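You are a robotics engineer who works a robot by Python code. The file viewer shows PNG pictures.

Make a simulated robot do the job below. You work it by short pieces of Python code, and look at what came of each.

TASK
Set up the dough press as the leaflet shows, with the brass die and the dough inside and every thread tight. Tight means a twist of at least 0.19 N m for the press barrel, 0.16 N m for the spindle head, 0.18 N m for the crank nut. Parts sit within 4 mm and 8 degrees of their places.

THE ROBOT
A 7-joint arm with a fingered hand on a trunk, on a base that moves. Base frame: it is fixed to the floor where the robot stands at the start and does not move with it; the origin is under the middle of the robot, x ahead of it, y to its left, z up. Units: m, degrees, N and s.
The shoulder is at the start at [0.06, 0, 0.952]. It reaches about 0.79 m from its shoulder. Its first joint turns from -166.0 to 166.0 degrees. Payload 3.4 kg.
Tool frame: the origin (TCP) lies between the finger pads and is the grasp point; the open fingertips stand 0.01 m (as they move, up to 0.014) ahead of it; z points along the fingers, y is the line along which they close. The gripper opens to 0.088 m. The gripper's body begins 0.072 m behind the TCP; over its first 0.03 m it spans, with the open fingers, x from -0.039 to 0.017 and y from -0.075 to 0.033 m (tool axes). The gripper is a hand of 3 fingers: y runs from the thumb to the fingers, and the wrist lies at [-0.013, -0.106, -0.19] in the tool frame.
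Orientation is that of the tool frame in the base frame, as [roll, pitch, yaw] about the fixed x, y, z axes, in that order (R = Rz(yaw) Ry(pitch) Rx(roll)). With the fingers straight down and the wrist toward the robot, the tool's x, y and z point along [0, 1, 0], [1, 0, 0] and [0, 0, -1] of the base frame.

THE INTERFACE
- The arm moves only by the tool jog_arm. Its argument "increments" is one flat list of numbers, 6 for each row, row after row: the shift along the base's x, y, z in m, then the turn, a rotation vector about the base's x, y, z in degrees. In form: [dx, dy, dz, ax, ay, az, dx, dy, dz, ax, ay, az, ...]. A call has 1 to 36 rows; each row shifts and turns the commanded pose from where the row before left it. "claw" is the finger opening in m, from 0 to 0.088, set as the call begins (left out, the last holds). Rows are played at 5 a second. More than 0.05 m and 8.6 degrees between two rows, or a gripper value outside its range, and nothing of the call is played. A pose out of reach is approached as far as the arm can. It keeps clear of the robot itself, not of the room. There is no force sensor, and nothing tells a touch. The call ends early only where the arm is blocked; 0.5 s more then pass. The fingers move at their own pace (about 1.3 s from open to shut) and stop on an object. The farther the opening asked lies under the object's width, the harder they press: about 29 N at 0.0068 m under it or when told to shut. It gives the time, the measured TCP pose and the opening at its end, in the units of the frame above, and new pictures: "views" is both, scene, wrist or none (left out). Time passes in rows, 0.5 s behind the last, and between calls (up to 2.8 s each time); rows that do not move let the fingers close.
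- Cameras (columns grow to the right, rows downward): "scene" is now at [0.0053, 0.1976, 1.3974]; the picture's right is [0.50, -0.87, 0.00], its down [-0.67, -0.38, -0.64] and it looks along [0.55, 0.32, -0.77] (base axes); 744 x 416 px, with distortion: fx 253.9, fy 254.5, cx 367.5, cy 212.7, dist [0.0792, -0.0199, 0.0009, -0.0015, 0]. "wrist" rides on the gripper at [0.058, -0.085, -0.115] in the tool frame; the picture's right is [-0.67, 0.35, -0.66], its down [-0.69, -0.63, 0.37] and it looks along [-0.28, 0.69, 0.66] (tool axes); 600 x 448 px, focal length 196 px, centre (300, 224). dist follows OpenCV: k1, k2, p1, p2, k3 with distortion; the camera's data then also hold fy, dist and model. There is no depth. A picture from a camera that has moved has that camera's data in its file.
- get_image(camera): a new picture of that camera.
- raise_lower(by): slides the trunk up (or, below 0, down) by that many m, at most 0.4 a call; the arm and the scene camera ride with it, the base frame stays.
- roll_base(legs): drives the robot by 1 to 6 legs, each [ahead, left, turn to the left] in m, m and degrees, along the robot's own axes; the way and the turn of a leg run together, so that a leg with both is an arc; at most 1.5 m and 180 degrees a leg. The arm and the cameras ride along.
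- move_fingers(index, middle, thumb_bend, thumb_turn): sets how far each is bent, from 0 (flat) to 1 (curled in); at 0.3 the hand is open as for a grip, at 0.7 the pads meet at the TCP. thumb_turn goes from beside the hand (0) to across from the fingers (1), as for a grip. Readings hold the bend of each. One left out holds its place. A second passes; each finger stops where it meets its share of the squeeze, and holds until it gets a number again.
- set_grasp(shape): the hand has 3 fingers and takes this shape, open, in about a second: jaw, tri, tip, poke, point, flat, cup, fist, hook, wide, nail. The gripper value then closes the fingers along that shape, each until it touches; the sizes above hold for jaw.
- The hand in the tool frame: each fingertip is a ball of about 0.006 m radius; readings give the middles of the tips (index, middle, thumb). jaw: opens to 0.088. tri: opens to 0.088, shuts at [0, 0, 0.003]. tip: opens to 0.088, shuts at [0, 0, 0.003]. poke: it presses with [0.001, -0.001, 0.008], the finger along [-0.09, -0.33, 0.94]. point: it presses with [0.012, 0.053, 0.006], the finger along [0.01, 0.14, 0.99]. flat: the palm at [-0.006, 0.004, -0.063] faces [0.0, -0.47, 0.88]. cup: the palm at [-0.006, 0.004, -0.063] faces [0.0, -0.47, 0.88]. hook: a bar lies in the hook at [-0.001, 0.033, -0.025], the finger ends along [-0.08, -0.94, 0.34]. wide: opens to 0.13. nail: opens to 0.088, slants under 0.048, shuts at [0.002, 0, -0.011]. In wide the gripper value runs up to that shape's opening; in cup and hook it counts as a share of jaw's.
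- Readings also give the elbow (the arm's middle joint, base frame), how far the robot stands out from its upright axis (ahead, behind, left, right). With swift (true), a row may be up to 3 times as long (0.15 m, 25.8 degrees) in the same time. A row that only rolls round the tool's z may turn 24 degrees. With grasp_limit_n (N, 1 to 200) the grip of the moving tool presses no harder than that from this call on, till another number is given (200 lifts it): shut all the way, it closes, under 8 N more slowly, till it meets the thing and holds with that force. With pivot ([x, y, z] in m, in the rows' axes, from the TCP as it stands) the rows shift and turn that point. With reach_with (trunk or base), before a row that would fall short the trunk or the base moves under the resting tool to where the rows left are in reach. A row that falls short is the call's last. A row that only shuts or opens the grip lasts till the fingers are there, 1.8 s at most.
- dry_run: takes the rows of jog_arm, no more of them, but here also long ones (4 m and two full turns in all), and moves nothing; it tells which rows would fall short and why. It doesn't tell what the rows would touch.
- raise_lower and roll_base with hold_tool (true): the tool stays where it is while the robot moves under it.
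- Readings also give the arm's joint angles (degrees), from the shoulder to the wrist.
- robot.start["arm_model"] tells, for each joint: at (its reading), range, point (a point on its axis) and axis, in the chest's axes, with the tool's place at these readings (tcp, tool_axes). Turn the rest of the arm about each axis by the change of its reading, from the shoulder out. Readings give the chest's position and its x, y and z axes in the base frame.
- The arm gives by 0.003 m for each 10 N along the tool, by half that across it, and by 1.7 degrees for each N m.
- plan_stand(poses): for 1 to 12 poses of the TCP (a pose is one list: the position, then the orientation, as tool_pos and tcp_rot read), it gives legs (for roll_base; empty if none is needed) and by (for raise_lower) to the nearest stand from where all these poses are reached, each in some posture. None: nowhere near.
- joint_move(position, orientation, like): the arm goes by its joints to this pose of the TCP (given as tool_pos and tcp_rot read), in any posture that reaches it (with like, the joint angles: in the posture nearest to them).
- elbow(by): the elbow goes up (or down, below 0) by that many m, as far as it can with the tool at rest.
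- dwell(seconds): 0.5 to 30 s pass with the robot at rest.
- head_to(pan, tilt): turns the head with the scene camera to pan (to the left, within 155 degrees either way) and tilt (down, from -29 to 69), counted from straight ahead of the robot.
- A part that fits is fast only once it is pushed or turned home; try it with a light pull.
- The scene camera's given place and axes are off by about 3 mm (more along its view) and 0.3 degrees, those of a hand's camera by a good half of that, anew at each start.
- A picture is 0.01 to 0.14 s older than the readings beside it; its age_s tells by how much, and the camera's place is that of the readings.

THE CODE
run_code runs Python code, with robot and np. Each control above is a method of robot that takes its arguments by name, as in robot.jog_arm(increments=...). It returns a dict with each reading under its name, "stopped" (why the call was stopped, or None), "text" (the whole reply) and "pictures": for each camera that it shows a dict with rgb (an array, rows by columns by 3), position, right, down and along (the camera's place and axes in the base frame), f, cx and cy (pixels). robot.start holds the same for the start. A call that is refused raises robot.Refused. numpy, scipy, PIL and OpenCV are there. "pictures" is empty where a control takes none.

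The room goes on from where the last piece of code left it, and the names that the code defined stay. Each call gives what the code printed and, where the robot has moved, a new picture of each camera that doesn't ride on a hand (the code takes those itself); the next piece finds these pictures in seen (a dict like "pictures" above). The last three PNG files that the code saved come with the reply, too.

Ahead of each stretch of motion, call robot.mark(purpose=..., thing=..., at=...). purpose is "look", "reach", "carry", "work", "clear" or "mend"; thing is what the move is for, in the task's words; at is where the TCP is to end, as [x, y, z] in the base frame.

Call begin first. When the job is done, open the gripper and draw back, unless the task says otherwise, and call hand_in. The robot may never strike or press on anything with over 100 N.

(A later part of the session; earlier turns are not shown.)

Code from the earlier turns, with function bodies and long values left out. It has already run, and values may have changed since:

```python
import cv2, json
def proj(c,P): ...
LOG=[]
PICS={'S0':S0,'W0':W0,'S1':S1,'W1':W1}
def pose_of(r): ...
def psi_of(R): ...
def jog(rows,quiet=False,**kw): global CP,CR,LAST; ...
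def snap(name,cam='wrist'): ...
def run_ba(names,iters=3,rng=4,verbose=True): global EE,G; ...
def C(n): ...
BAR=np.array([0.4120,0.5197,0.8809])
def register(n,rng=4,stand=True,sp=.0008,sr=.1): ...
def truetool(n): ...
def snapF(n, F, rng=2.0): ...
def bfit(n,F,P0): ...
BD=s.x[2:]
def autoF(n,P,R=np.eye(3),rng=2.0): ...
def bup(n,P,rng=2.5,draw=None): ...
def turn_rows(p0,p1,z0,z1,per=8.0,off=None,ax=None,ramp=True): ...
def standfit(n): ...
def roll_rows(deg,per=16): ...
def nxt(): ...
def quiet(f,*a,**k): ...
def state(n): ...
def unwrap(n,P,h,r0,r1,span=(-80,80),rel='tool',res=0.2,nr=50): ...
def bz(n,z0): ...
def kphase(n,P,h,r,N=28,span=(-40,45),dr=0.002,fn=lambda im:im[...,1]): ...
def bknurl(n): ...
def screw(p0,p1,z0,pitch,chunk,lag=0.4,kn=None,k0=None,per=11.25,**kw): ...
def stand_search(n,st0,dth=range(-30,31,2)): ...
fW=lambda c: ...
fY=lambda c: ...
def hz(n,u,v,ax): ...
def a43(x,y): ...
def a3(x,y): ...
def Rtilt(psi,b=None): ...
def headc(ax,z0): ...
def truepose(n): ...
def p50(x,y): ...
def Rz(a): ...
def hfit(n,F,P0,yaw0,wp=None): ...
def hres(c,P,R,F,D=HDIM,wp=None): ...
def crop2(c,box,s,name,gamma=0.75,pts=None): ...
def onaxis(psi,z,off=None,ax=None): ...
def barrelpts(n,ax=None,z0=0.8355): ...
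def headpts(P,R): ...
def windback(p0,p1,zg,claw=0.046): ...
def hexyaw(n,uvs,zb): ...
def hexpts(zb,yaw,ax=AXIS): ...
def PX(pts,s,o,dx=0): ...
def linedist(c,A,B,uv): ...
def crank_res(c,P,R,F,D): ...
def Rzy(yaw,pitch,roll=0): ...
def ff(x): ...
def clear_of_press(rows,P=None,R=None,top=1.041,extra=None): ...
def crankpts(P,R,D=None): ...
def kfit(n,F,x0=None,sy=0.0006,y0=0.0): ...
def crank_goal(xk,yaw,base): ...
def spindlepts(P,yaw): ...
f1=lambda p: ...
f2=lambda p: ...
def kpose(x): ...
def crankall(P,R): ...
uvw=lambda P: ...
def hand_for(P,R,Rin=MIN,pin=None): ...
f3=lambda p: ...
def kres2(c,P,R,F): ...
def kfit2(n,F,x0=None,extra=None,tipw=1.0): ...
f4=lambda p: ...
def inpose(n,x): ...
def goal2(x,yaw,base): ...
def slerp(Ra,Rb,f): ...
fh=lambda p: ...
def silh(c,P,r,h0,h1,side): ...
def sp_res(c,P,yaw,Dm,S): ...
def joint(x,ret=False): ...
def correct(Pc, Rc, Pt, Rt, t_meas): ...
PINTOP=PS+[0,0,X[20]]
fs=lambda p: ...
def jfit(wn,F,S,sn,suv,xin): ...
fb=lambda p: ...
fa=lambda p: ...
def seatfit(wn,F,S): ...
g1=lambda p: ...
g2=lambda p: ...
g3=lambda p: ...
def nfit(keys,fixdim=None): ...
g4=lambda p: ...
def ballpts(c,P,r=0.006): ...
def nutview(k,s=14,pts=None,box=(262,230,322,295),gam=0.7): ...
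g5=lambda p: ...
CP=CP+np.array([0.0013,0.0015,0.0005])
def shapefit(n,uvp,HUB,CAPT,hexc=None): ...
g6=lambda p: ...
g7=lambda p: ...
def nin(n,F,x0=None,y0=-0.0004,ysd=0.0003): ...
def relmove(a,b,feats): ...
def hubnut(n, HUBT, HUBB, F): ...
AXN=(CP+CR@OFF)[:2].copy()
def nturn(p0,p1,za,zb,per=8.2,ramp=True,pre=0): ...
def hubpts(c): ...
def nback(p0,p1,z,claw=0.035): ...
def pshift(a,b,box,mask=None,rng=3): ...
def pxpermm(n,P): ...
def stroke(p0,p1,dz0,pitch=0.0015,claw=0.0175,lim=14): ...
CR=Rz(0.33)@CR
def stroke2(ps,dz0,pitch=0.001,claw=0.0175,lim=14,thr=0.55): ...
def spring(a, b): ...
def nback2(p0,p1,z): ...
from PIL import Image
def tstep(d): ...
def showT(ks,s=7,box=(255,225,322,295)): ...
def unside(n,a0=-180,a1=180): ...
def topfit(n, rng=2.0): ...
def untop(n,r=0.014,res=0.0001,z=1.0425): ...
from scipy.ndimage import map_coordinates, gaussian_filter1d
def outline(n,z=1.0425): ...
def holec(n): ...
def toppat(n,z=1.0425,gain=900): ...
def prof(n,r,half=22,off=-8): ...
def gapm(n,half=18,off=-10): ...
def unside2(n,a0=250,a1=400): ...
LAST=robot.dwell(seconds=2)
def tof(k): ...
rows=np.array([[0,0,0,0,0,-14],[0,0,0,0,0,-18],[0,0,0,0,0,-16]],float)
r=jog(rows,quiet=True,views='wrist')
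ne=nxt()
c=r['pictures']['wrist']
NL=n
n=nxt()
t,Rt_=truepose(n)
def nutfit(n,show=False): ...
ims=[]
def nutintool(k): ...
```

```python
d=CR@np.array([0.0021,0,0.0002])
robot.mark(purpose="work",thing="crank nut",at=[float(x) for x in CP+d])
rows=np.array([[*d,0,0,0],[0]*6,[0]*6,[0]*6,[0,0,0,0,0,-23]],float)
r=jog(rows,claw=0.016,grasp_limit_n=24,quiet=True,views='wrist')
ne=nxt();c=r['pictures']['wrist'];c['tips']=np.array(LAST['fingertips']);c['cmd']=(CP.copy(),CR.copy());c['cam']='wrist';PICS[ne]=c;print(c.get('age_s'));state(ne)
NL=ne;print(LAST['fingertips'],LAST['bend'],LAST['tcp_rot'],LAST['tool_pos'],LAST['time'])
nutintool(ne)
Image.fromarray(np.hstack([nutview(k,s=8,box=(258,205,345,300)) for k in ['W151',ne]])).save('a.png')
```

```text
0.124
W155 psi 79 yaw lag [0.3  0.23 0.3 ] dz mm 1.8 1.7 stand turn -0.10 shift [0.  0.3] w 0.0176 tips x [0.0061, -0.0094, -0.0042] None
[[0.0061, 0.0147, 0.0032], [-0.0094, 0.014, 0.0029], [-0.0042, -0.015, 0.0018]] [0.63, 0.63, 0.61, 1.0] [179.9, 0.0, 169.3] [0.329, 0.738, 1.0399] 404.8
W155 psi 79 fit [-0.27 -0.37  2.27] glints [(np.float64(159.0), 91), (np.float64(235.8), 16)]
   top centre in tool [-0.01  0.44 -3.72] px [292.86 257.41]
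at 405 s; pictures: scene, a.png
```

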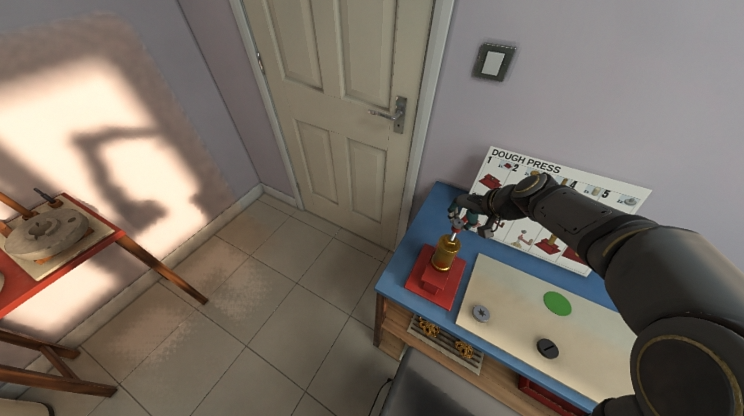

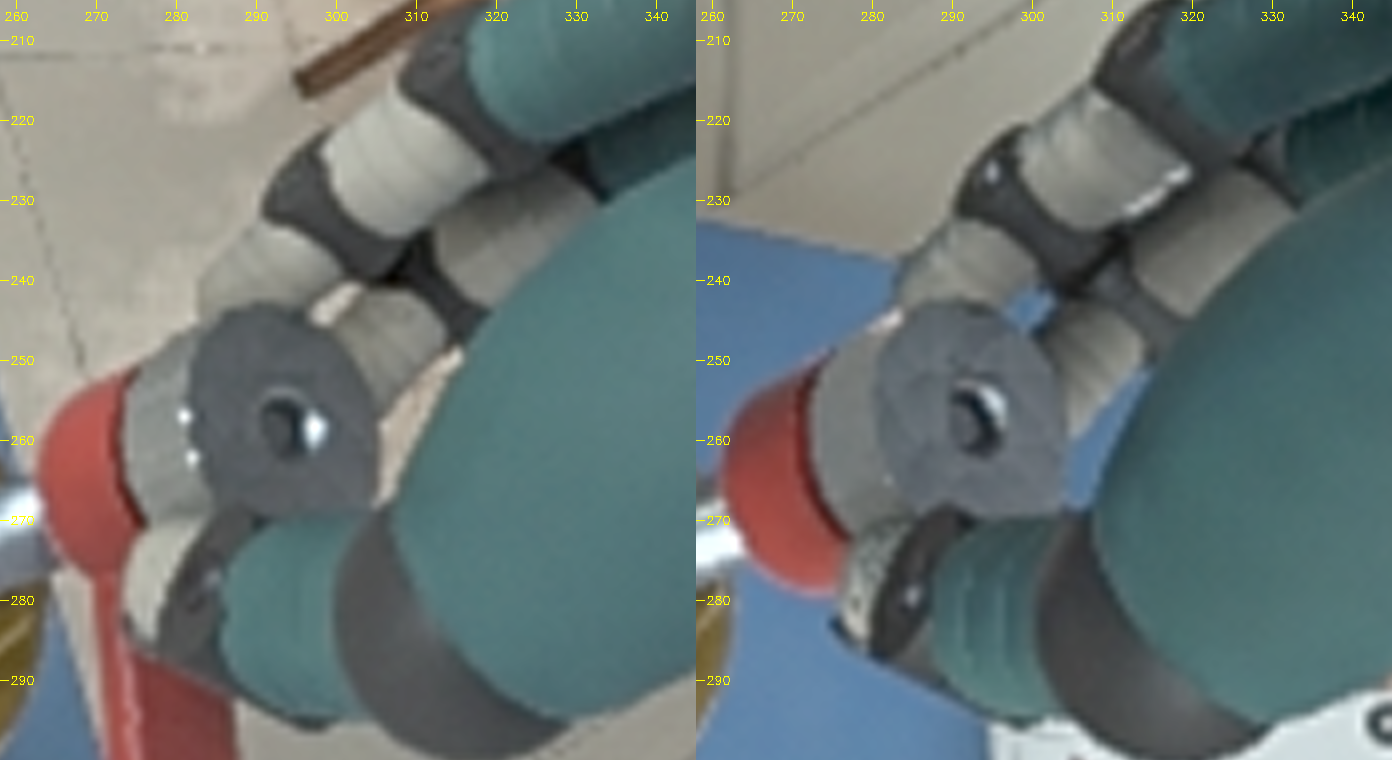

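```python
def keep(r):
    ne=nxt();c=r['pictures']['wrist'];c['tips']=np.array(LAST['fingertips']);c['cmd']=(CP.copy(),CR.copy());c['cam']='wrist';PICS[ne]=c;return ne
robot.mark(purpose="work",thing="crank nut",at=[float(x) for x in CP+[0,0,-0.008]])
r=jog([[0,0,-0.008,0,0,0]],grasp_limit_n=16,quiet=True,views='wrist')
V1=keep(r);state(V1);print(LAST['fingertips'],LAST['bend'],LAST['tool_pos'],LAST['time']);nutintool(V1)
Image.fromarray(np.hstack([nutview(k,s=8,box=(258,205,345,300)) for k in [NL,V1]])).save('a.png')
```

```text
W156 psi 79 yaw lag [0.3  0.31 0.3 ] dz mm 3.4 3.5 stand turn 0.00 shift [-0.2  0.1] w 0.019 tips x [0.005, -0.0106, 0.0042] None
[[0.005, 0.0145, 0.0029], [-0.0106, 0.0139, 0.0031], [0.0042, -0.0143, 0.0026]] [0.63, 0.63, 0.61, 0.99] [0.3264, 0.7363, 1.0335] 405.7
W156 psi 79 fit [-0.6  -0.63  1.88] glints [(np.float64(158.8), 86), (np.float64(282.8), 12)]
   top centre in tool [-0.58  0.91 -9.88] px [298.71 255.33]
at 406 s; pictures: scene, a.png
```

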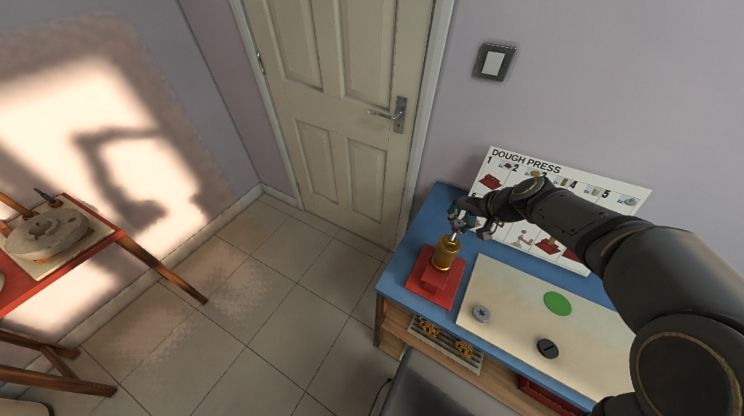

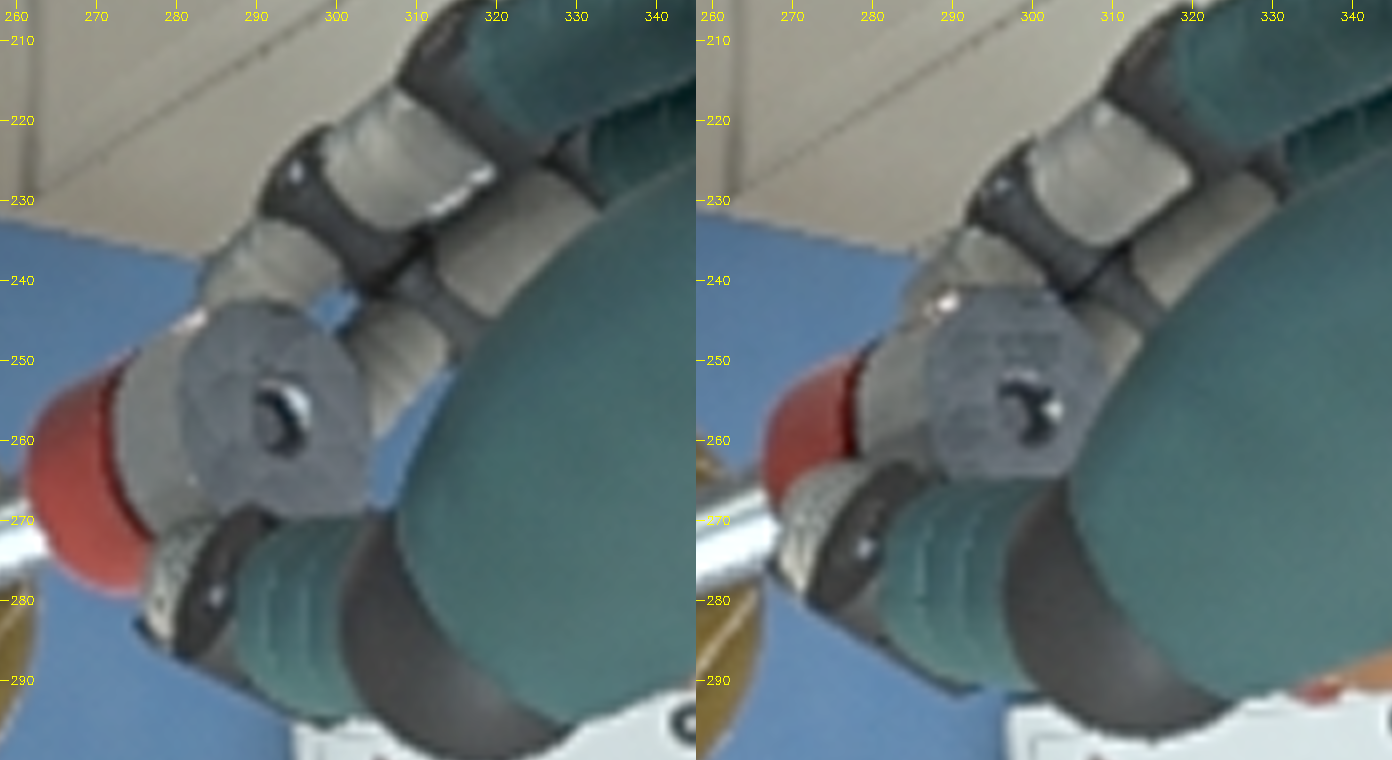

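```python
seenp=[]
for r in LOG[-45:]:
    if 'joint angles' not in r: continue
    P,R=pose_of(r);p=psi_of(R);p=p+360 if p<-120 else p
    seenp.append((round(p),r['time'],r['joint angles'],r['chest position'][2]))
for s_ in sorted(seenp,key=lambda s:-s[0]): print(s_)
print(BD if 'BD' in globals() else None, BAR if 'BAR' in globals() else None)
import inspect
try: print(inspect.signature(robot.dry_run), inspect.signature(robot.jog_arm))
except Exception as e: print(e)
print(robot.start['arm_model'])
```

```text
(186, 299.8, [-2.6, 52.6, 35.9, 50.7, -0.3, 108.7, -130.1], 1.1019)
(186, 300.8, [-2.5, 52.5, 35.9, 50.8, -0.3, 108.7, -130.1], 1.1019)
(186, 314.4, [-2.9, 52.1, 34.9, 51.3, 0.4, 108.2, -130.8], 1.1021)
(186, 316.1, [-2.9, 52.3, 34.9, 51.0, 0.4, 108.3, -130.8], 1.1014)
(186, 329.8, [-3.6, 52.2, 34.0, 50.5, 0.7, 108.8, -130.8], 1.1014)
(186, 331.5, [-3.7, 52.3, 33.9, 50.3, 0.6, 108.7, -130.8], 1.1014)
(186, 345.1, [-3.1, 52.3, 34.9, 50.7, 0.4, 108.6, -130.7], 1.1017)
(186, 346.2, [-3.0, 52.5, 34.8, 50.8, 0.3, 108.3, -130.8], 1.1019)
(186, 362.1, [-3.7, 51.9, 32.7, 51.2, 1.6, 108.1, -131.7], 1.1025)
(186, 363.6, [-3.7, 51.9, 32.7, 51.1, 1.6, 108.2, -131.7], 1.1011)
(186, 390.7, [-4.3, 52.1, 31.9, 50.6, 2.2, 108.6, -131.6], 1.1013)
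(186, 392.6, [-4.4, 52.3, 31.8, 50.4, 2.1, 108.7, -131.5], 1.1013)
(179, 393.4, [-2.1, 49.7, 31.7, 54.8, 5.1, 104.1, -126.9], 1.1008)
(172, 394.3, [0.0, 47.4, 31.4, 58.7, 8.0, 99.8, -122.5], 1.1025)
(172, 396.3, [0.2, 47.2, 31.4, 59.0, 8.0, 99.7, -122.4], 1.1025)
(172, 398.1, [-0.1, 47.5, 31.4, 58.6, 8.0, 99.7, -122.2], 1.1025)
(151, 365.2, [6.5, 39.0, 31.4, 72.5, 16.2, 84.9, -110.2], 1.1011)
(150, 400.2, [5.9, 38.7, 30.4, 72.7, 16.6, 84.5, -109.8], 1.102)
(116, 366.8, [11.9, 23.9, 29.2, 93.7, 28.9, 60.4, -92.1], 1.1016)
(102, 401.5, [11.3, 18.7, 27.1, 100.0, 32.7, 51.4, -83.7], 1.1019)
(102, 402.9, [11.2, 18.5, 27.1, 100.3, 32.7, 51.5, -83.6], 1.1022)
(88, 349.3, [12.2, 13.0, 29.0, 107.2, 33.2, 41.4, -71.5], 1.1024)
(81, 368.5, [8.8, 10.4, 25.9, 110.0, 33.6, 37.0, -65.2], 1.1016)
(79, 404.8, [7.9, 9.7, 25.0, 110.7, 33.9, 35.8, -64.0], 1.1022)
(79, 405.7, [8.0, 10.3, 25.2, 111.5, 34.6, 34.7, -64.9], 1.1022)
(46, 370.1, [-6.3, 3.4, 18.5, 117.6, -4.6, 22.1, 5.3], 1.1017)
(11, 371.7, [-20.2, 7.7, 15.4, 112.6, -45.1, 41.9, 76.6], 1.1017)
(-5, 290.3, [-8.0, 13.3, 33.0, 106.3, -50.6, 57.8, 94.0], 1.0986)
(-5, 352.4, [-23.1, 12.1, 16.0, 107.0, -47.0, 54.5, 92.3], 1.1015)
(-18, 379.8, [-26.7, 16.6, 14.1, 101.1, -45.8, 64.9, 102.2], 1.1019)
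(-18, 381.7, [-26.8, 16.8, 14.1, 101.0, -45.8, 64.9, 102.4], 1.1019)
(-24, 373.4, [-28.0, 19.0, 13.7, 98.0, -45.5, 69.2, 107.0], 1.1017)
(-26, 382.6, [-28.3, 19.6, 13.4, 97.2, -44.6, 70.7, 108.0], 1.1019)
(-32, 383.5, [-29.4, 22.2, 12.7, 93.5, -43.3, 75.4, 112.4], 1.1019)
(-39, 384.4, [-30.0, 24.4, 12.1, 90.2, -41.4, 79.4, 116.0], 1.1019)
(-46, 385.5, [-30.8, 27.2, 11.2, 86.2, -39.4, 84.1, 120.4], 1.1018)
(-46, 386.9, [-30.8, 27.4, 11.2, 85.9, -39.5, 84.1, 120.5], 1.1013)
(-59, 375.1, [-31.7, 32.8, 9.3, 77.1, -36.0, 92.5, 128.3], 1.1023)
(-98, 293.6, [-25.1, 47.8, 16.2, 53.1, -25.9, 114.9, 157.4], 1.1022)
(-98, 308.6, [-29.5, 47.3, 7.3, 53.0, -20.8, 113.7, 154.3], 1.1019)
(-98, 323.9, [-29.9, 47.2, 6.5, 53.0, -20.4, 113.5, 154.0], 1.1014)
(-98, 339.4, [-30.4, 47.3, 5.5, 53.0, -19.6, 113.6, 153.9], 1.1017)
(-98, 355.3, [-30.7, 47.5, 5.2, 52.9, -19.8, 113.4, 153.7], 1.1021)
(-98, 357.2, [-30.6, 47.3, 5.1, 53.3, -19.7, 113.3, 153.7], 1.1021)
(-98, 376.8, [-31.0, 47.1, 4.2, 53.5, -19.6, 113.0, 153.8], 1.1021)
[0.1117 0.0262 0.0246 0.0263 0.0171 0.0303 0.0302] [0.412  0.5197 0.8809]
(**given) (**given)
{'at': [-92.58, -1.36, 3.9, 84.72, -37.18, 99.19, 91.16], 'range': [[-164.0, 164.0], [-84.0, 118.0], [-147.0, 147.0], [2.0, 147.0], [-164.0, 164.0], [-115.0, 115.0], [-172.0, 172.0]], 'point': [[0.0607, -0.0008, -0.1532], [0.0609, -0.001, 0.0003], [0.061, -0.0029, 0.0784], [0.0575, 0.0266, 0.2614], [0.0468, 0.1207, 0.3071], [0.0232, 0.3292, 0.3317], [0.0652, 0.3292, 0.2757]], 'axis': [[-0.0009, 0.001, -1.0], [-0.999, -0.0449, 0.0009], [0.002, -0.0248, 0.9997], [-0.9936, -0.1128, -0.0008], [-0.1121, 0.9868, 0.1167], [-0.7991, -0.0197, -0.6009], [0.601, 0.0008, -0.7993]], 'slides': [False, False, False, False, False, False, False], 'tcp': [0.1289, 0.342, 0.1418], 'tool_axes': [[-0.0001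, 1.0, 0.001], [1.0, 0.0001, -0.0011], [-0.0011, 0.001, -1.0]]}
at 406 s; pictures: none, as the robot has not moved
```

```python
OFF=np.array([0.0004,-0.0002,0.0]);zb=1.0380
p0=psi_of(CR)
P,R=onaxis(180,zb,OFF,AXN);robot.mark(purpose="work",thing="crank nut",at=[float(x) for x in P])
rr=roll_rows(180-p0);rr[-1,:3]+=P-np.r_[AXN,zb]
rows=np.vstack([np.zeros((1,6)),np.r_[np.r_[AXN,zb]-CP,0,0,0],rr])
print(rows.round(4))
t=robot.dry_run(increments=[float(x) for x in rows.ravel()])['text'];print(t[:100])
if t.startswith('every row'):
    jog(rows,claw=0.035,quiet=True)
    n=nxt();snap(n);state(n);NB=n;q=nutintool(n);gapm(n);gapm('W144');gapm('W150')
    Image.fromarray(np.hstack([nutview(k,s=10,box=(255,228,318,292)) for k in ['W150',n]])).save('a.png')
```

```text
[[ 0.      0.      0.      0.      0.      0.    ]
 [ 0.0018 -0.0004  0.0079  0.      0.      0.    ]
 [ 0.      0.      0.      0.      0.      7.2143]
 [ 0.      0.      0.      0.      0.     14.4286]
 [ 0.      0.      0.      0.      0.     14.4286]
 [ 0.      0.      0.      0.      0.     14.4286]
 [ 0.      0.      0.      0.      0.     14.4286]
 [ 0.      0.      0.      0.      0.     14.4286]
 [ 0.      0.      0.      0.      0.     14.4286]
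 [-0.0002  0.0004  0.      0.      0.      7.2143]]
every row is in reach
fingertips at the last pose, as now bent (base frame): [[0.315, 0.733, 1.037],
W157 rest pose [0.3305 0.737  1.0392] psi -179.84 err mm [ 0.4 -1.6  1.2] rot err [ 0.27 -0.17  0.16]
W157 psi 180 yaw lag [0.2  0.16 0.02] dz mm 2.3 1.2 stand turn 0.08 shift [-0.7 -1. ] w 0.0347 tips x [0.0049, -0.0101, 0.0013] None
W157 psi 180 fit [0.43 0.23 1.02] glints [(np.float64(243.7), 20), (np.float64(279.5), 35), (np.float64(295.5), 133), (np.float64(314.5), 16)]
   top centre in tool [-0.66  0.88 -3.59] px [293.53 257.55]
W157 psi  180 gray edge 32.50 32.58 red edge 31.47 dark width 1.06 gray-red 1.03 luma width 2.10 min 31 [106. 110. 105.] [117.  44.  40.]
W144 psi -174 gray edge 32.45 32.61 red edge 31.76 dark width 0.81 gray-red 0.69 luma width 2.50 min 41 [95. 99. 97.] [109.  41.  37.]
W150 psi  172 gray edge 31.75 32.21 red edge 31.39 dark width 0.77 gray-red 0.36 luma width 2.30 min 50 [108. 111. 105.] [135.  52.  48.]
at 409 s; pictures: scene, a.png
```

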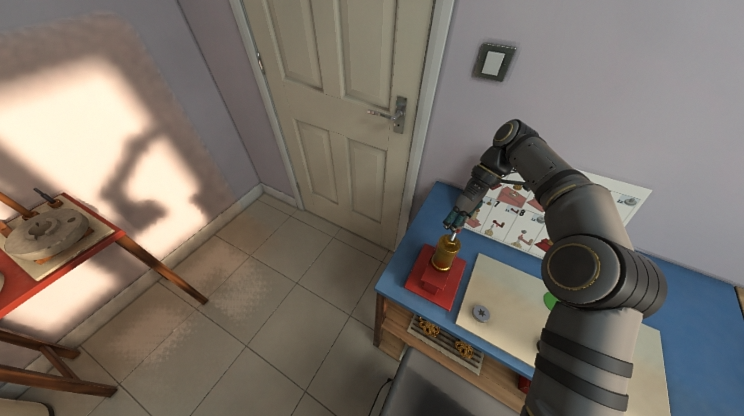

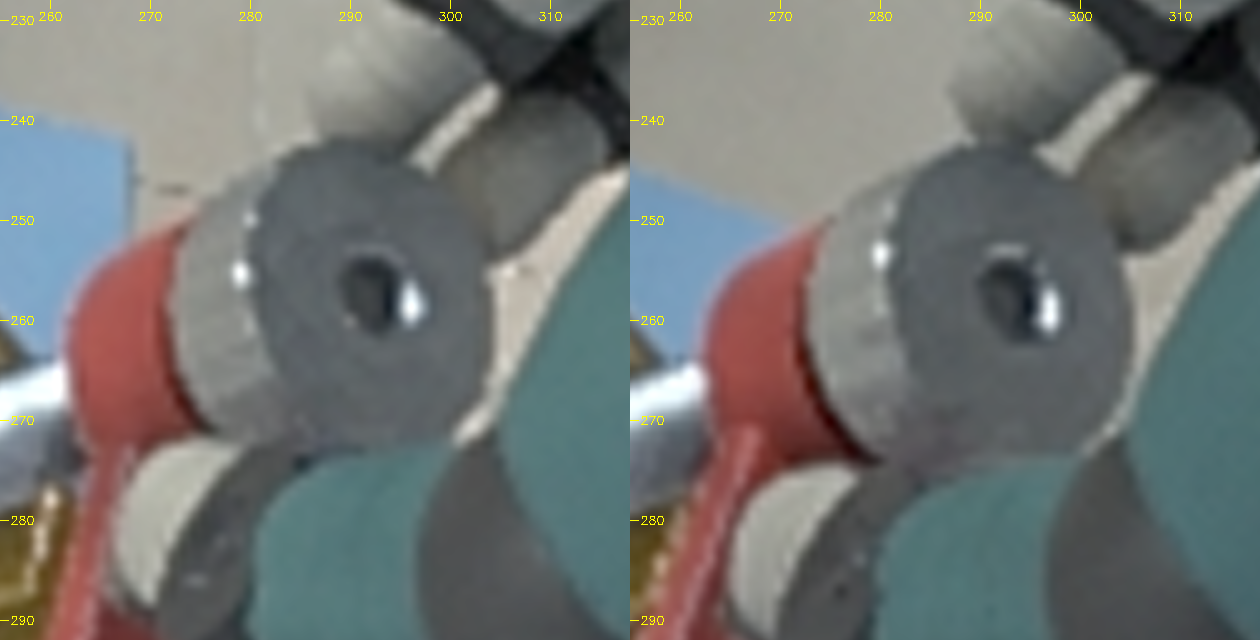

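```python
robot.mark(purpose="work",thing="crank nut",at=[float(x) for x in CP])
try:
    r=jog([[0]*6,[0]*6,[0,0,0,0,0,-46]],claw=0.0172,grasp_limit_n=200,swift=True,quiet=True,views='wrist')
except robot.Refused as e:
    print('refused',e)
    r=jog([[0]*6,[0]*6,[0,0,0,0,0,-25.5],[0,0,0,0,0,-25.5]],claw=0.0172,grasp_limit_n=200,swift=True,quiet=True,views='wrist')
NL=keep(r);print(PICS[NL].get('age_s'));state(NL);print(LAST['fingertips'],LAST['bend'],LAST['tcp_rot'],LAST['tool_pos'],LAST['time']);q=nutintool(NL)
Image.fromarray(np.hstack([nutview(k,s=8,box=(258,205,345,300)) for k in ['W155',NL]])).save('a.png')
```

```text
refused row 3 steps farther than a row can; nothing moved
0.107
W158 psi 129 yaw lag [0.3  0.22 0.61] dz mm 0.9 0.9 stand turn -0.64 shift [0.4 1.1] w 0.0196 tips x [0.006, -0.0088, -0.0038] None
[[0.006, 0.0161, 0.0041], [-0.0088, 0.0153, 0.0014], [-0.0038, -0.0165, 0.003]] [0.61, 0.63, 0.6, 1.0] [179.9, 0.0, -140.7] [0.3298, 0.7373, 1.0389] 411.3
W158 psi 129 fit [ 0.22 -0.47  0.44] glints [(np.float64(217.7), 16), (np.float64(258.2), 80), (np.float64(275.4), 138), (np.float64(294.4), 49)]
   top centre in tool [ 0.96  0.41 -4.27] px [292.45 256.46]
at 411 s; pictures: scene, a.png
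```

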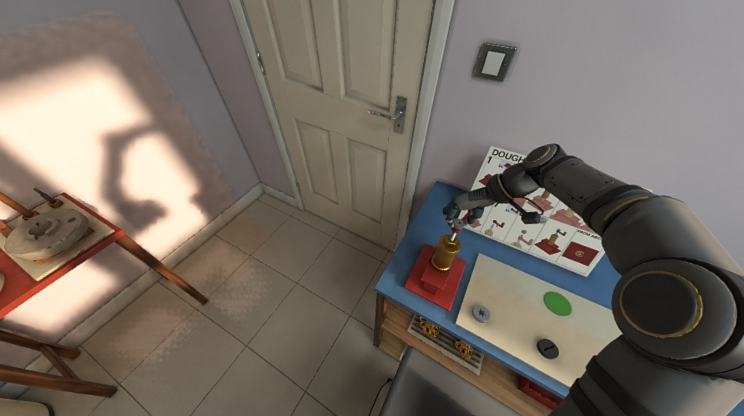

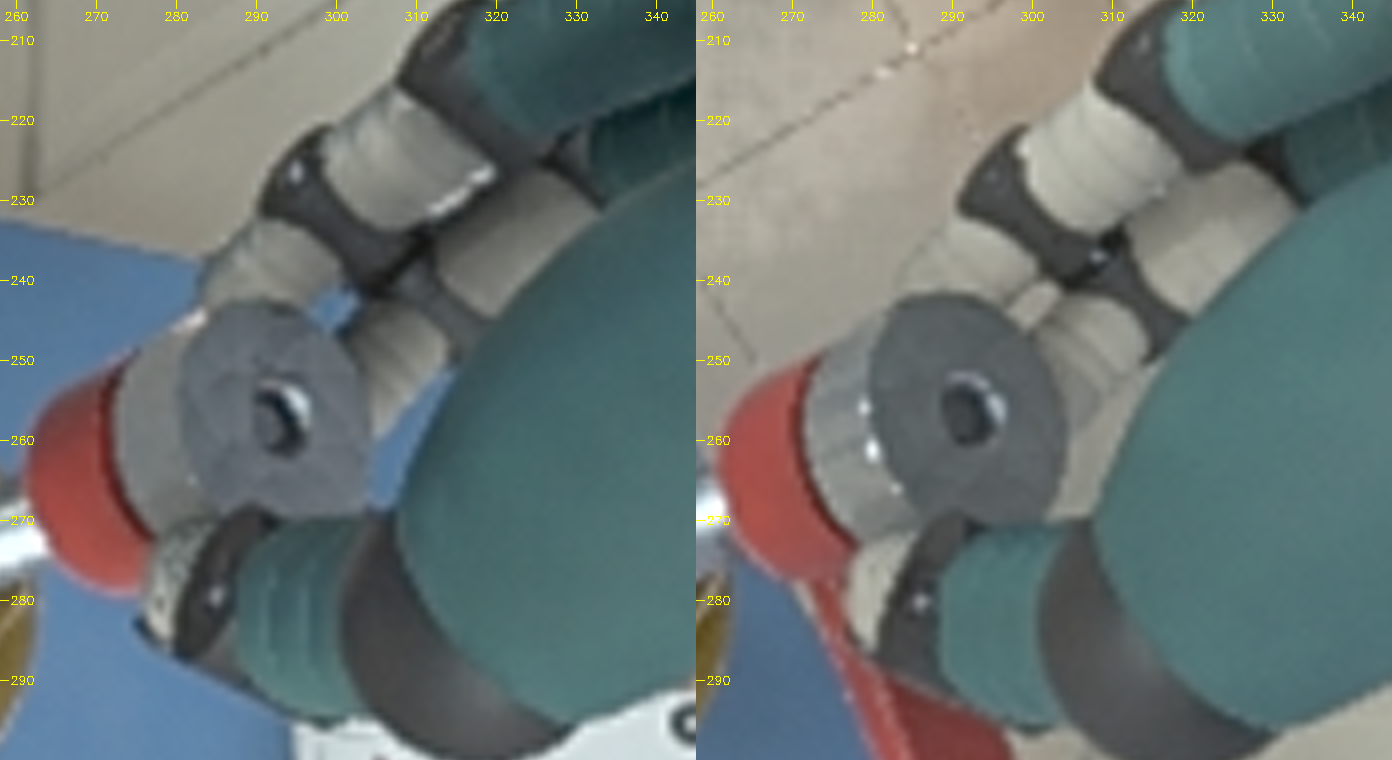

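```python
robot.mark(purpose="work",thing="crank nut",at=[float(x) for x in CP+[0,0,0.007]])
r=jog([[0,0,0.007,0,0,0]],quiet=True,views='wrist')
V2=keep(r);print(PICS[V2].get('age_s'));state(V2);print(LAST['fingertips'],LAST['bend'],LAST['tool_pos'],LAST['time']);q=nutintool(V2)
V3=nxt();snap(V3);EE[V3]=EE[V2];q=nutintool(V3);print(PICS[V3].get('age_s'))
print(pshift(V2,V3,(280,248,298,268)))
Image.fromarray(np.hstack([nutview(k,s=6,box=(250,205,345,300)) for k in [NL,V2,V3]])).save('a.png')
```

```text
0.109
W159 psi 129 yaw lag [0.2  0.29 0.33] dz mm -2.3 -2.3 stand turn -0.14 shift [-0.6  1. ] w 0.0185 tips x [0.0049, -0.0085, 0.0013] None
[[0.0049, 0.0155, 0.0027], [-0.0085, 0.0146, 0.0036], [0.0013, -0.0161, 0.0015]] [0.62, 0.63, 0.6, 1.0] [0.3286, 0.7379, 1.0427] 412.2
W159 psi 129 fit [0.1  0.34 0.05] glints [(np.float64(197.2), 26), (np.float64(256.4), 78), (np.float64(274.7), 148)]
   top centre in tool [-0.97  0.95 -0.31] px [291.22 258.8 ]
W160 rest pose [0.3292 0.7379 1.0427] psi 129.29 err mm [-0.9 -0.7 -2.3] rot err [-0.09 -0.2   0.29]
W160 psi 129 fit [ 0.1   0.43 -0.  ] glints [(np.float64(197.2), 24), (np.float64(256.4), 74), (np.float64(274.7), 142)]
   top centre in tool [-1.03  1.02 -0.26] px [291.26 258.81]
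0.109
(array([0., 0.]), 0.002)
at 412 s; pictures: scene, a.png
```

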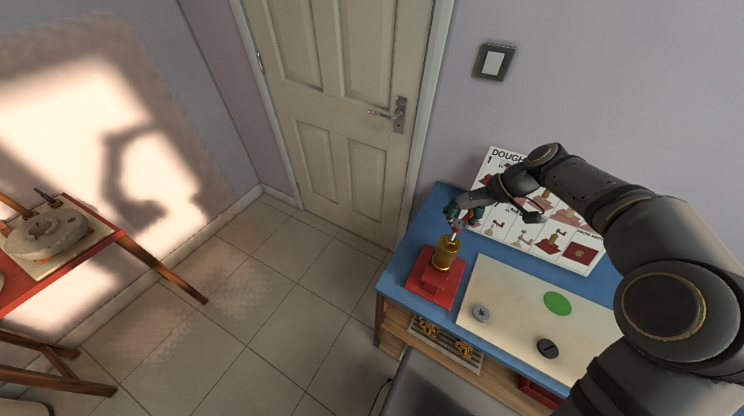

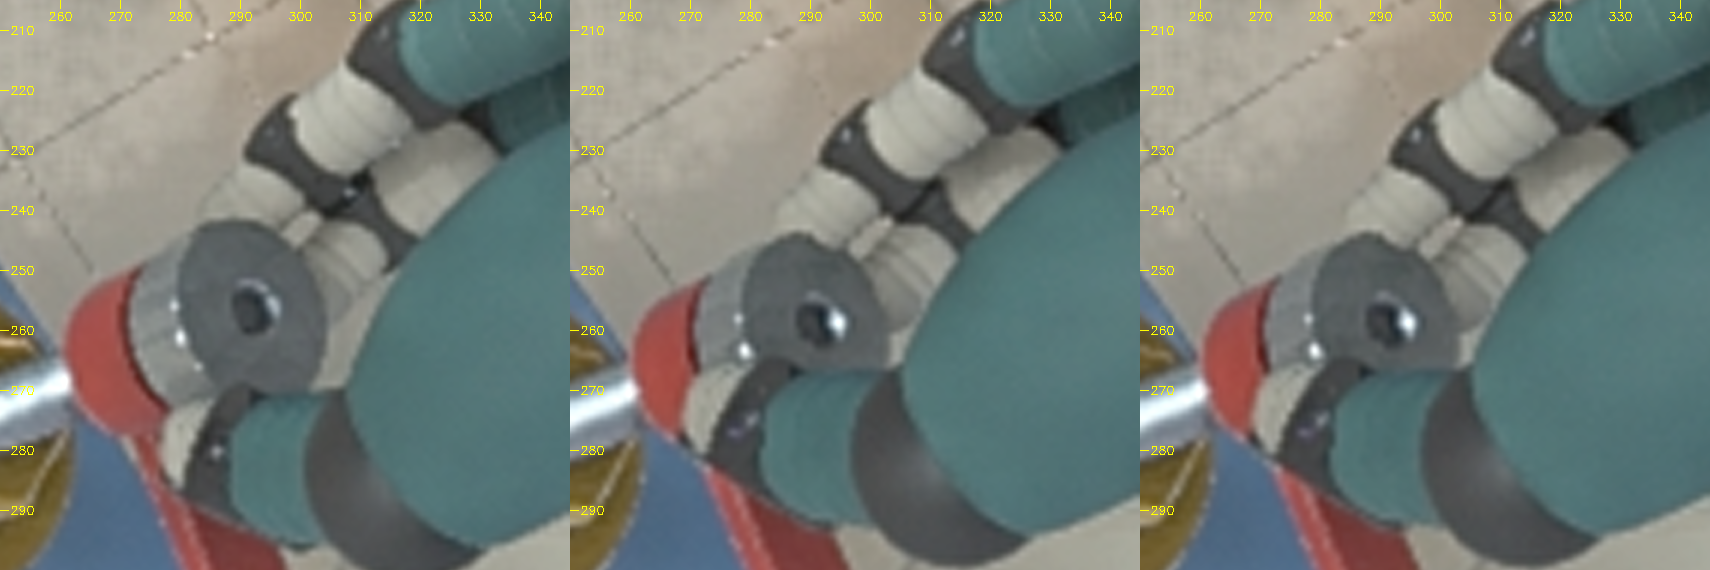

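```python
LAST=robot.dwell(seconds=0.5);LOG.append(LAST)
V4=nxt();snap(V4);state(V4);print(LAST['fingertips'],LAST['bend'],LAST['tool_pos'],LAST['time']);q=nutintool(V4)
print(pshift(V3,V4,(270,248,298,264)));spring(V3,V4)
Image.fromarray(np.hstack([nutview(k,s=8,box=(250,205,345,300)) for k in [V3,V4]])).save('a.png')
```

```text
W161 rest pose [0.3297 0.7382 1.044 ] psi 129.20 err mm [-0.4 -0.4 -1. ] rot err [-0.12 -0.19  0.2 ]
W161 psi 129 yaw lag [0.2  0.2  0.28] dz mm -0.4 -1.0 stand turn -0.20 shift [-0.2  0.6] w 0.02 tips x [0.0049, -0.0085, 0.0019] None
[[0.0049, 0.0155, 0.0027], [-0.0085, 0.0156, 0.0017], [0.0019, -0.0172, 0.0019]] [0.61, 0.62, 0.6, 1.0] [0.3277, 0.7367, 1.0446] 412.7
W161 psi 129 fit [0.29 0.55 0.39] glints [(np.float64(183.3), 15), (np.float64(258.5), 46), (np.float64(275.8), 145)]
   top centre in tool [-0.85  0.71  0.35] px [290.47 259.16]
(array([-0.75  ,  0.4375]), 0.062)
W160 -> W161 rotation (base) deg [ 0.042 -0.001 -0.031] camera shift mm [-0.12  0.18  0.96] n 119 med res 0.54
at 413 s; pictures: scene, a.png
```

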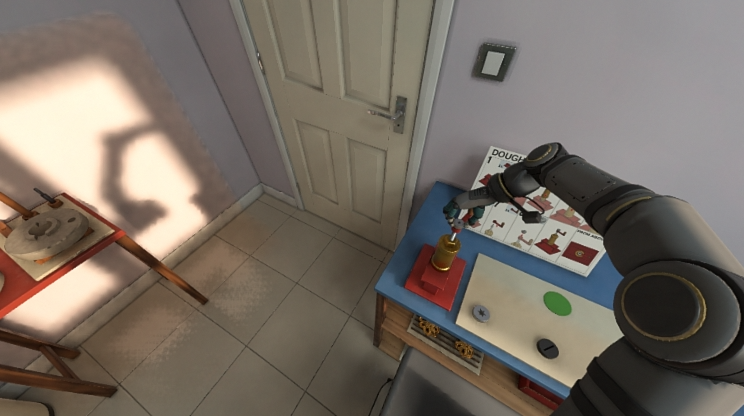

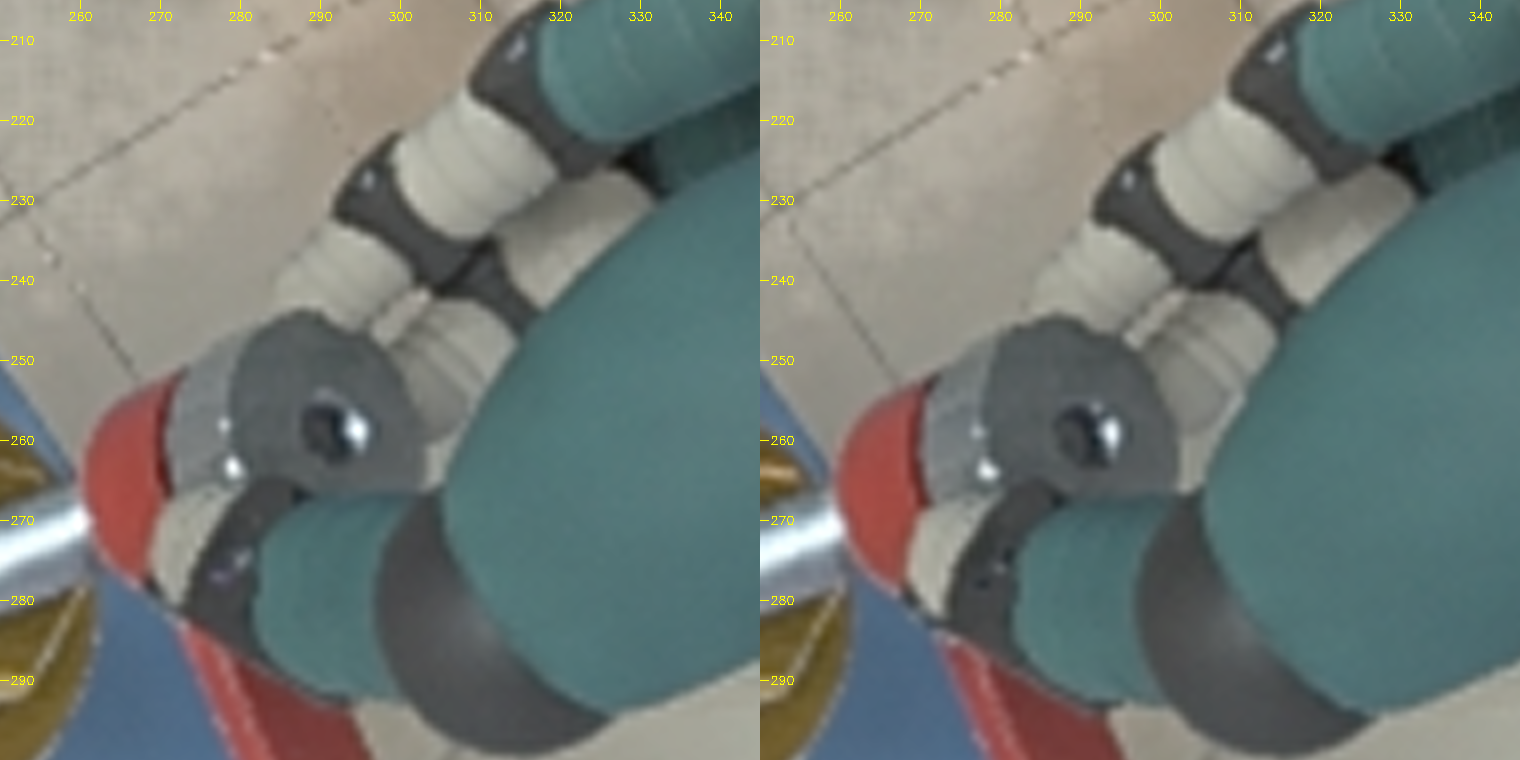

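```python
robot.mark(purpose="clear",thing="crank nut",at=[float(x) for x in CP])
r=jog(np.zeros((1,6)),claw=0.036,quiet=True,views='wrist')
V5=keep(r);state(V5);print(LAST['fingertips'],LAST['bend'],LAST['tool_pos'],LAST['time']);q=nutintool(V5)
for a,b in (('W158',V3),(V3,V4),(V4,V5)):
    print(a,b,pshift(a,b,(264,250,300,264),rng=5),pshift(a,b,(285,251,299,265),rng=5));spring(a,b)
Image.fromarray(np.hstack([nutview(k,s=8,box=(250,205,345,300)) for k in [V4,V5]])).save('a.png')
```

```text
W162 psi 129 yaw lag [0.2  0.21 0.23] dz mm 1.4 1.6 stand turn -0.13 shift [-0.4  0.8] w 0.0344 tips x [0.0051, -0.0085, 0.0] None
[[0.0051, 0.0237, 0.0039], [-0.0085, 0.0229, 0.0036], [0.0, -0.0253, 0.0026]] [0.53, 0.54, 0.55, 1.0] [0.3287, 0.738, 1.0464] 414.0
W162 psi 129 fit [-0.26 -0.05  0.85] glints [(np.float64(190.8), 15), (np.float64(239.6), 13), (np.float64(257.8), 42), (np.float64(276.8), 167), (np.float64(294.1), 81)]
   top centre in tool [0.02 0.6  2.88] px [287.7  259.36]
W158 W160 (array([-0.9375,  2.375 ]), 0.213) (array([-1.0625,  2.625 ]), 0.378)
W158 -> W160 rotation (base) deg [-0.043  0.033 -0.371] camera shift mm [-1.78 -1.32  3.7 ] n 110 med res 0.89
W160 W161 (array([-0.75  ,  0.4375]), 0.055) (array([-0.75  ,  0.4062]), 0.069)
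W160 -> W161 rotation (base) deg [ 0.042 -0.001 -0.031] camera shift mm [-0.12  0.18  0.96] n 119 med res 0.54
W161 W162 (array([-2.7812,  0.3125]), 0.103) (array([-2.875,  0.125]), 0.098)
W161 -> W162 rotation (base) deg [ 0.074 -0.036 -0.062] camera shift mm [0.33 0.21 3.31] n 81 med res 0.89
at 414 s; pictures: scene, a.png
```

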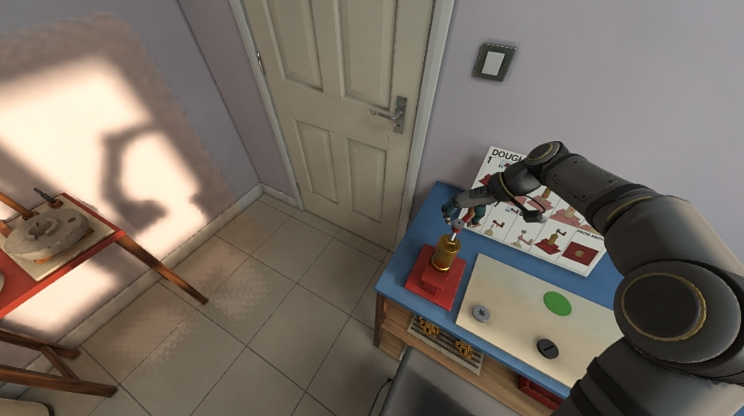

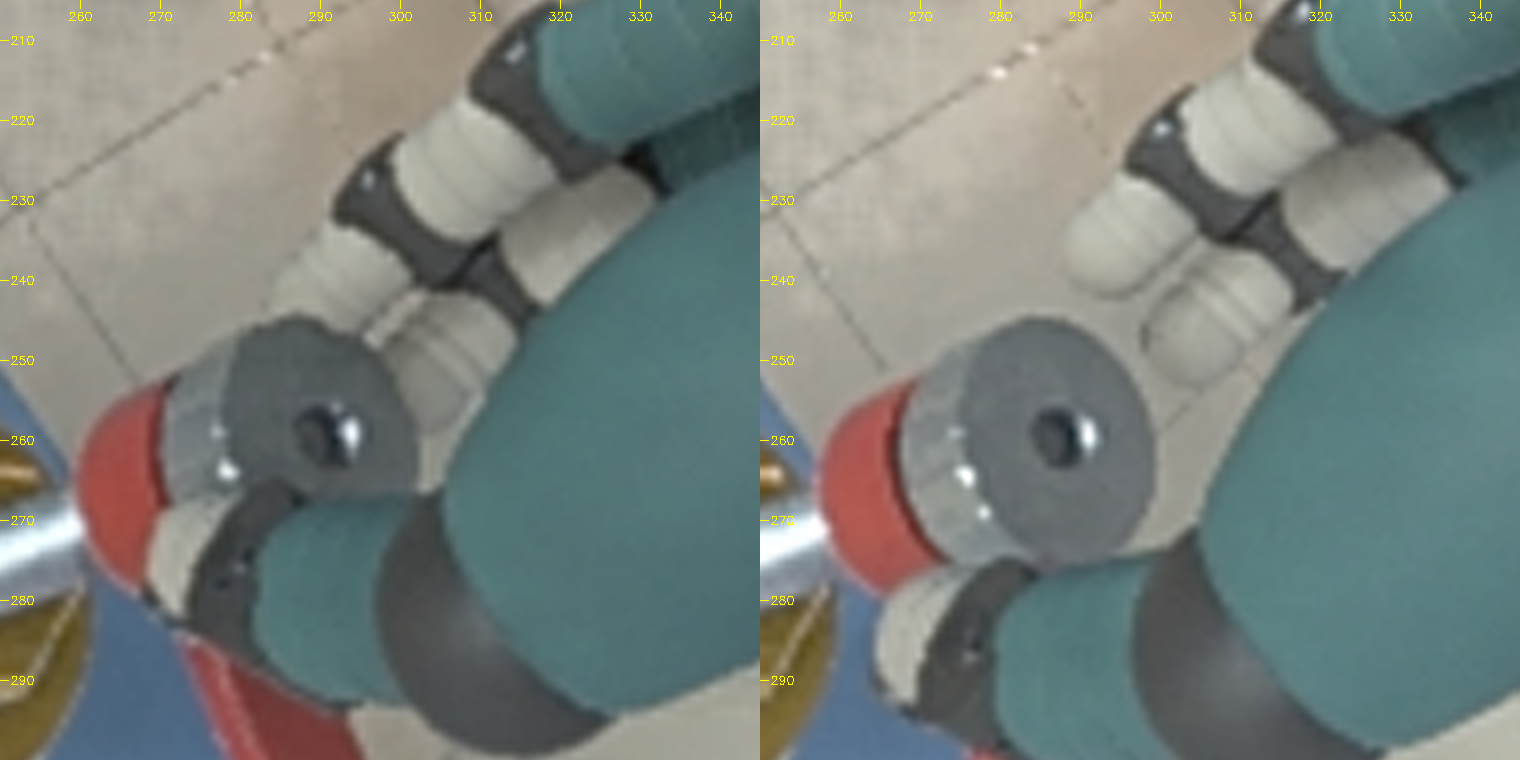

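```python
d=CR@np.array([0.0014,0.0008,0.0070])
robot.mark(purpose="reach",thing="crank nut",at=[float(x) for x in CP+d])
r=jog([[*d,0,0,0]],quiet=True,views='wrist')
V6=keep(r);state(V6);q=nutintool(V6)
Image.fromarray(np.hstack([nutview(k,s=8,box=(250,205,345,300)) for k in [NB,V6]])).save('a.png')
```

```text
W163 psi 129 yaw lag [0.2  0.21 0.26] dz mm 2.0 2.8 stand turn -0.17 shift [ 0.  -0.6] w 0.035 tips x [0.0051, -0.0094, 0.0] None
W163 psi 129 fit [ 0.22 -0.03  0.23] glints [(np.float64(186.6), 14), (np.float64(241.9), 14), (np.float64(259.1), 54), (np.float64(276.6), 145), (np.float64(294.6), 40)]
   top centre in tool [-1.23  0.21 -2.52] px [292.85 259.02]
at 415 s; pictures: scene, a.png
```

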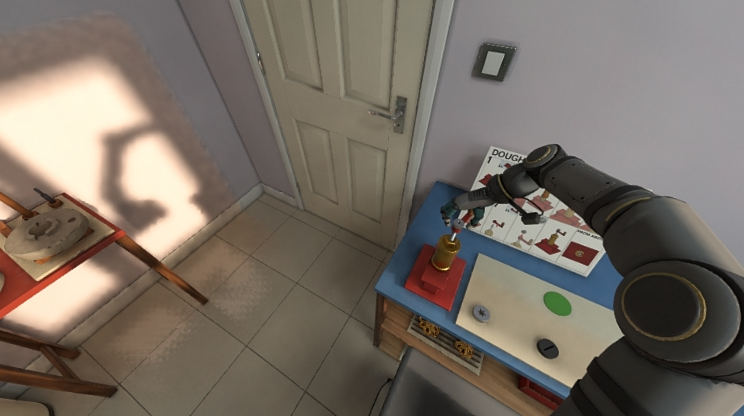

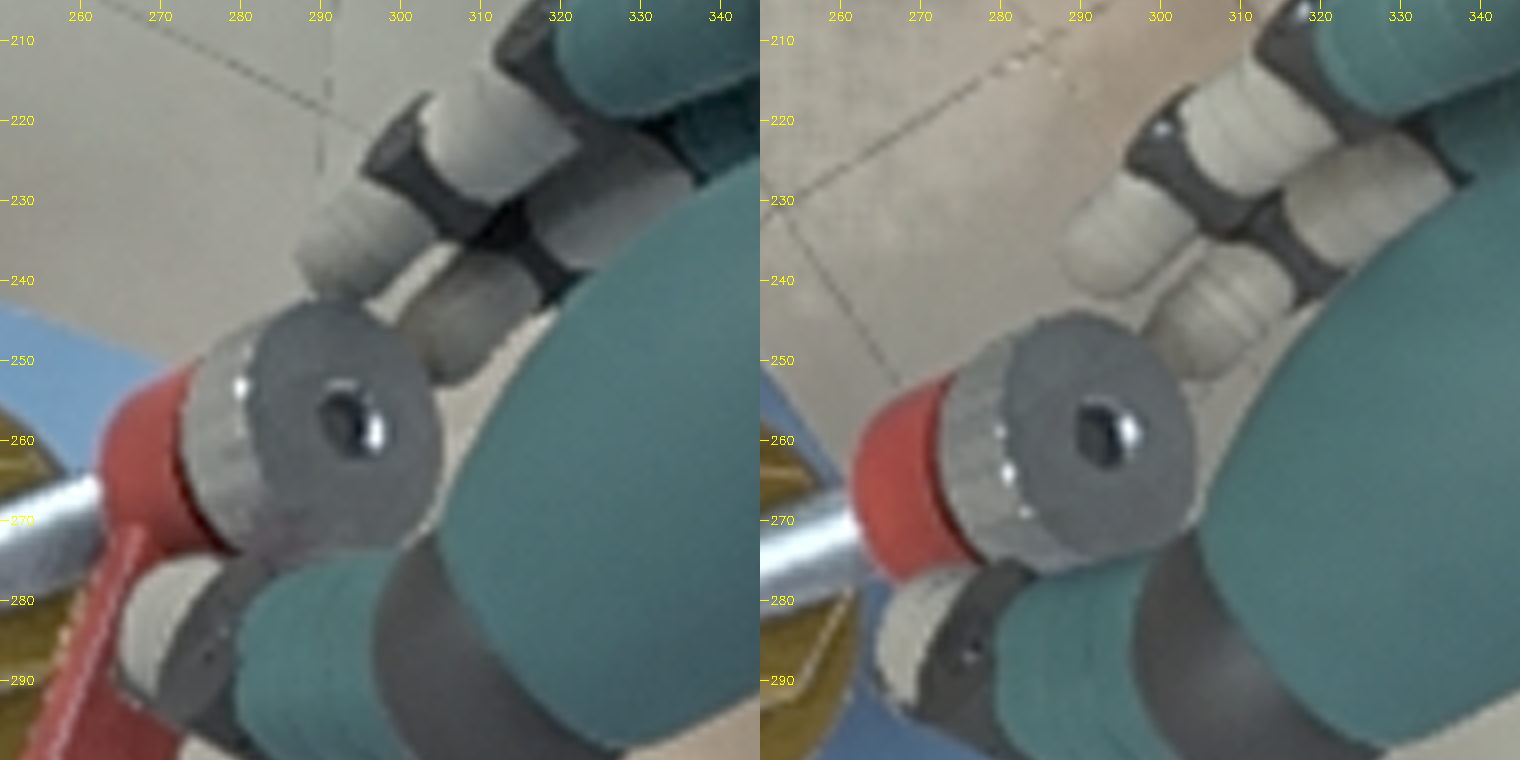

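```python
robot.mark(purpose="work",thing="crank nut",at=[float(x) for x in CP+[0,0,-0.0009]])
r=jog([[0,0,-0.0003,0,0,0]]*3+[[0,0,0,0,0,-23]]*2,claw=0.008,grasp_limit_n=200,quiet=True,views='wrist')
NL=keep(r);state(NL);print(LAST['fingertips'],LAST['bend'],LAST['tcp_rot'],LAST['tool_pos'],LAST['time']);q=nutintool(NL)
Image.fromarray(np.hstack([nutview(k,s=8,box=(250,205,345,300)) for k in ['W158',NL]])).save('a.png')
```

```text
W164 psi 83 yaw lag [1.1  0.94 1.37] dz mm 0.8 0.1 stand turn -0.56 shift [ 1.6 -1.2] w 0.0106 tips x [0.0034, -0.0092, 0.0072] None
[[0.0034, 0.003, -0.0007], [-0.0092, 0.0091, 0.0008], [0.0072, 0.0033, -0.0038]] [0.72, 0.69, 0.68, 0.99] [-179.9, -0.1, 174.1] [0.3228, 0.7416, 1.0379] 417.0
W164 psi 83 fit [ 2.72 -2.96 -0.62] glints [(np.float64(144.6), 15), (np.float64(228.1), 16), (np.float64(247.1), 65), (np.float64(266.8), 127), (np.float64(313.1), 19)]
   top centre in tool [-10.77  -4.81  -3.26] px [299.44 271.47]
at 417 s; pictures: scene, a.png
```

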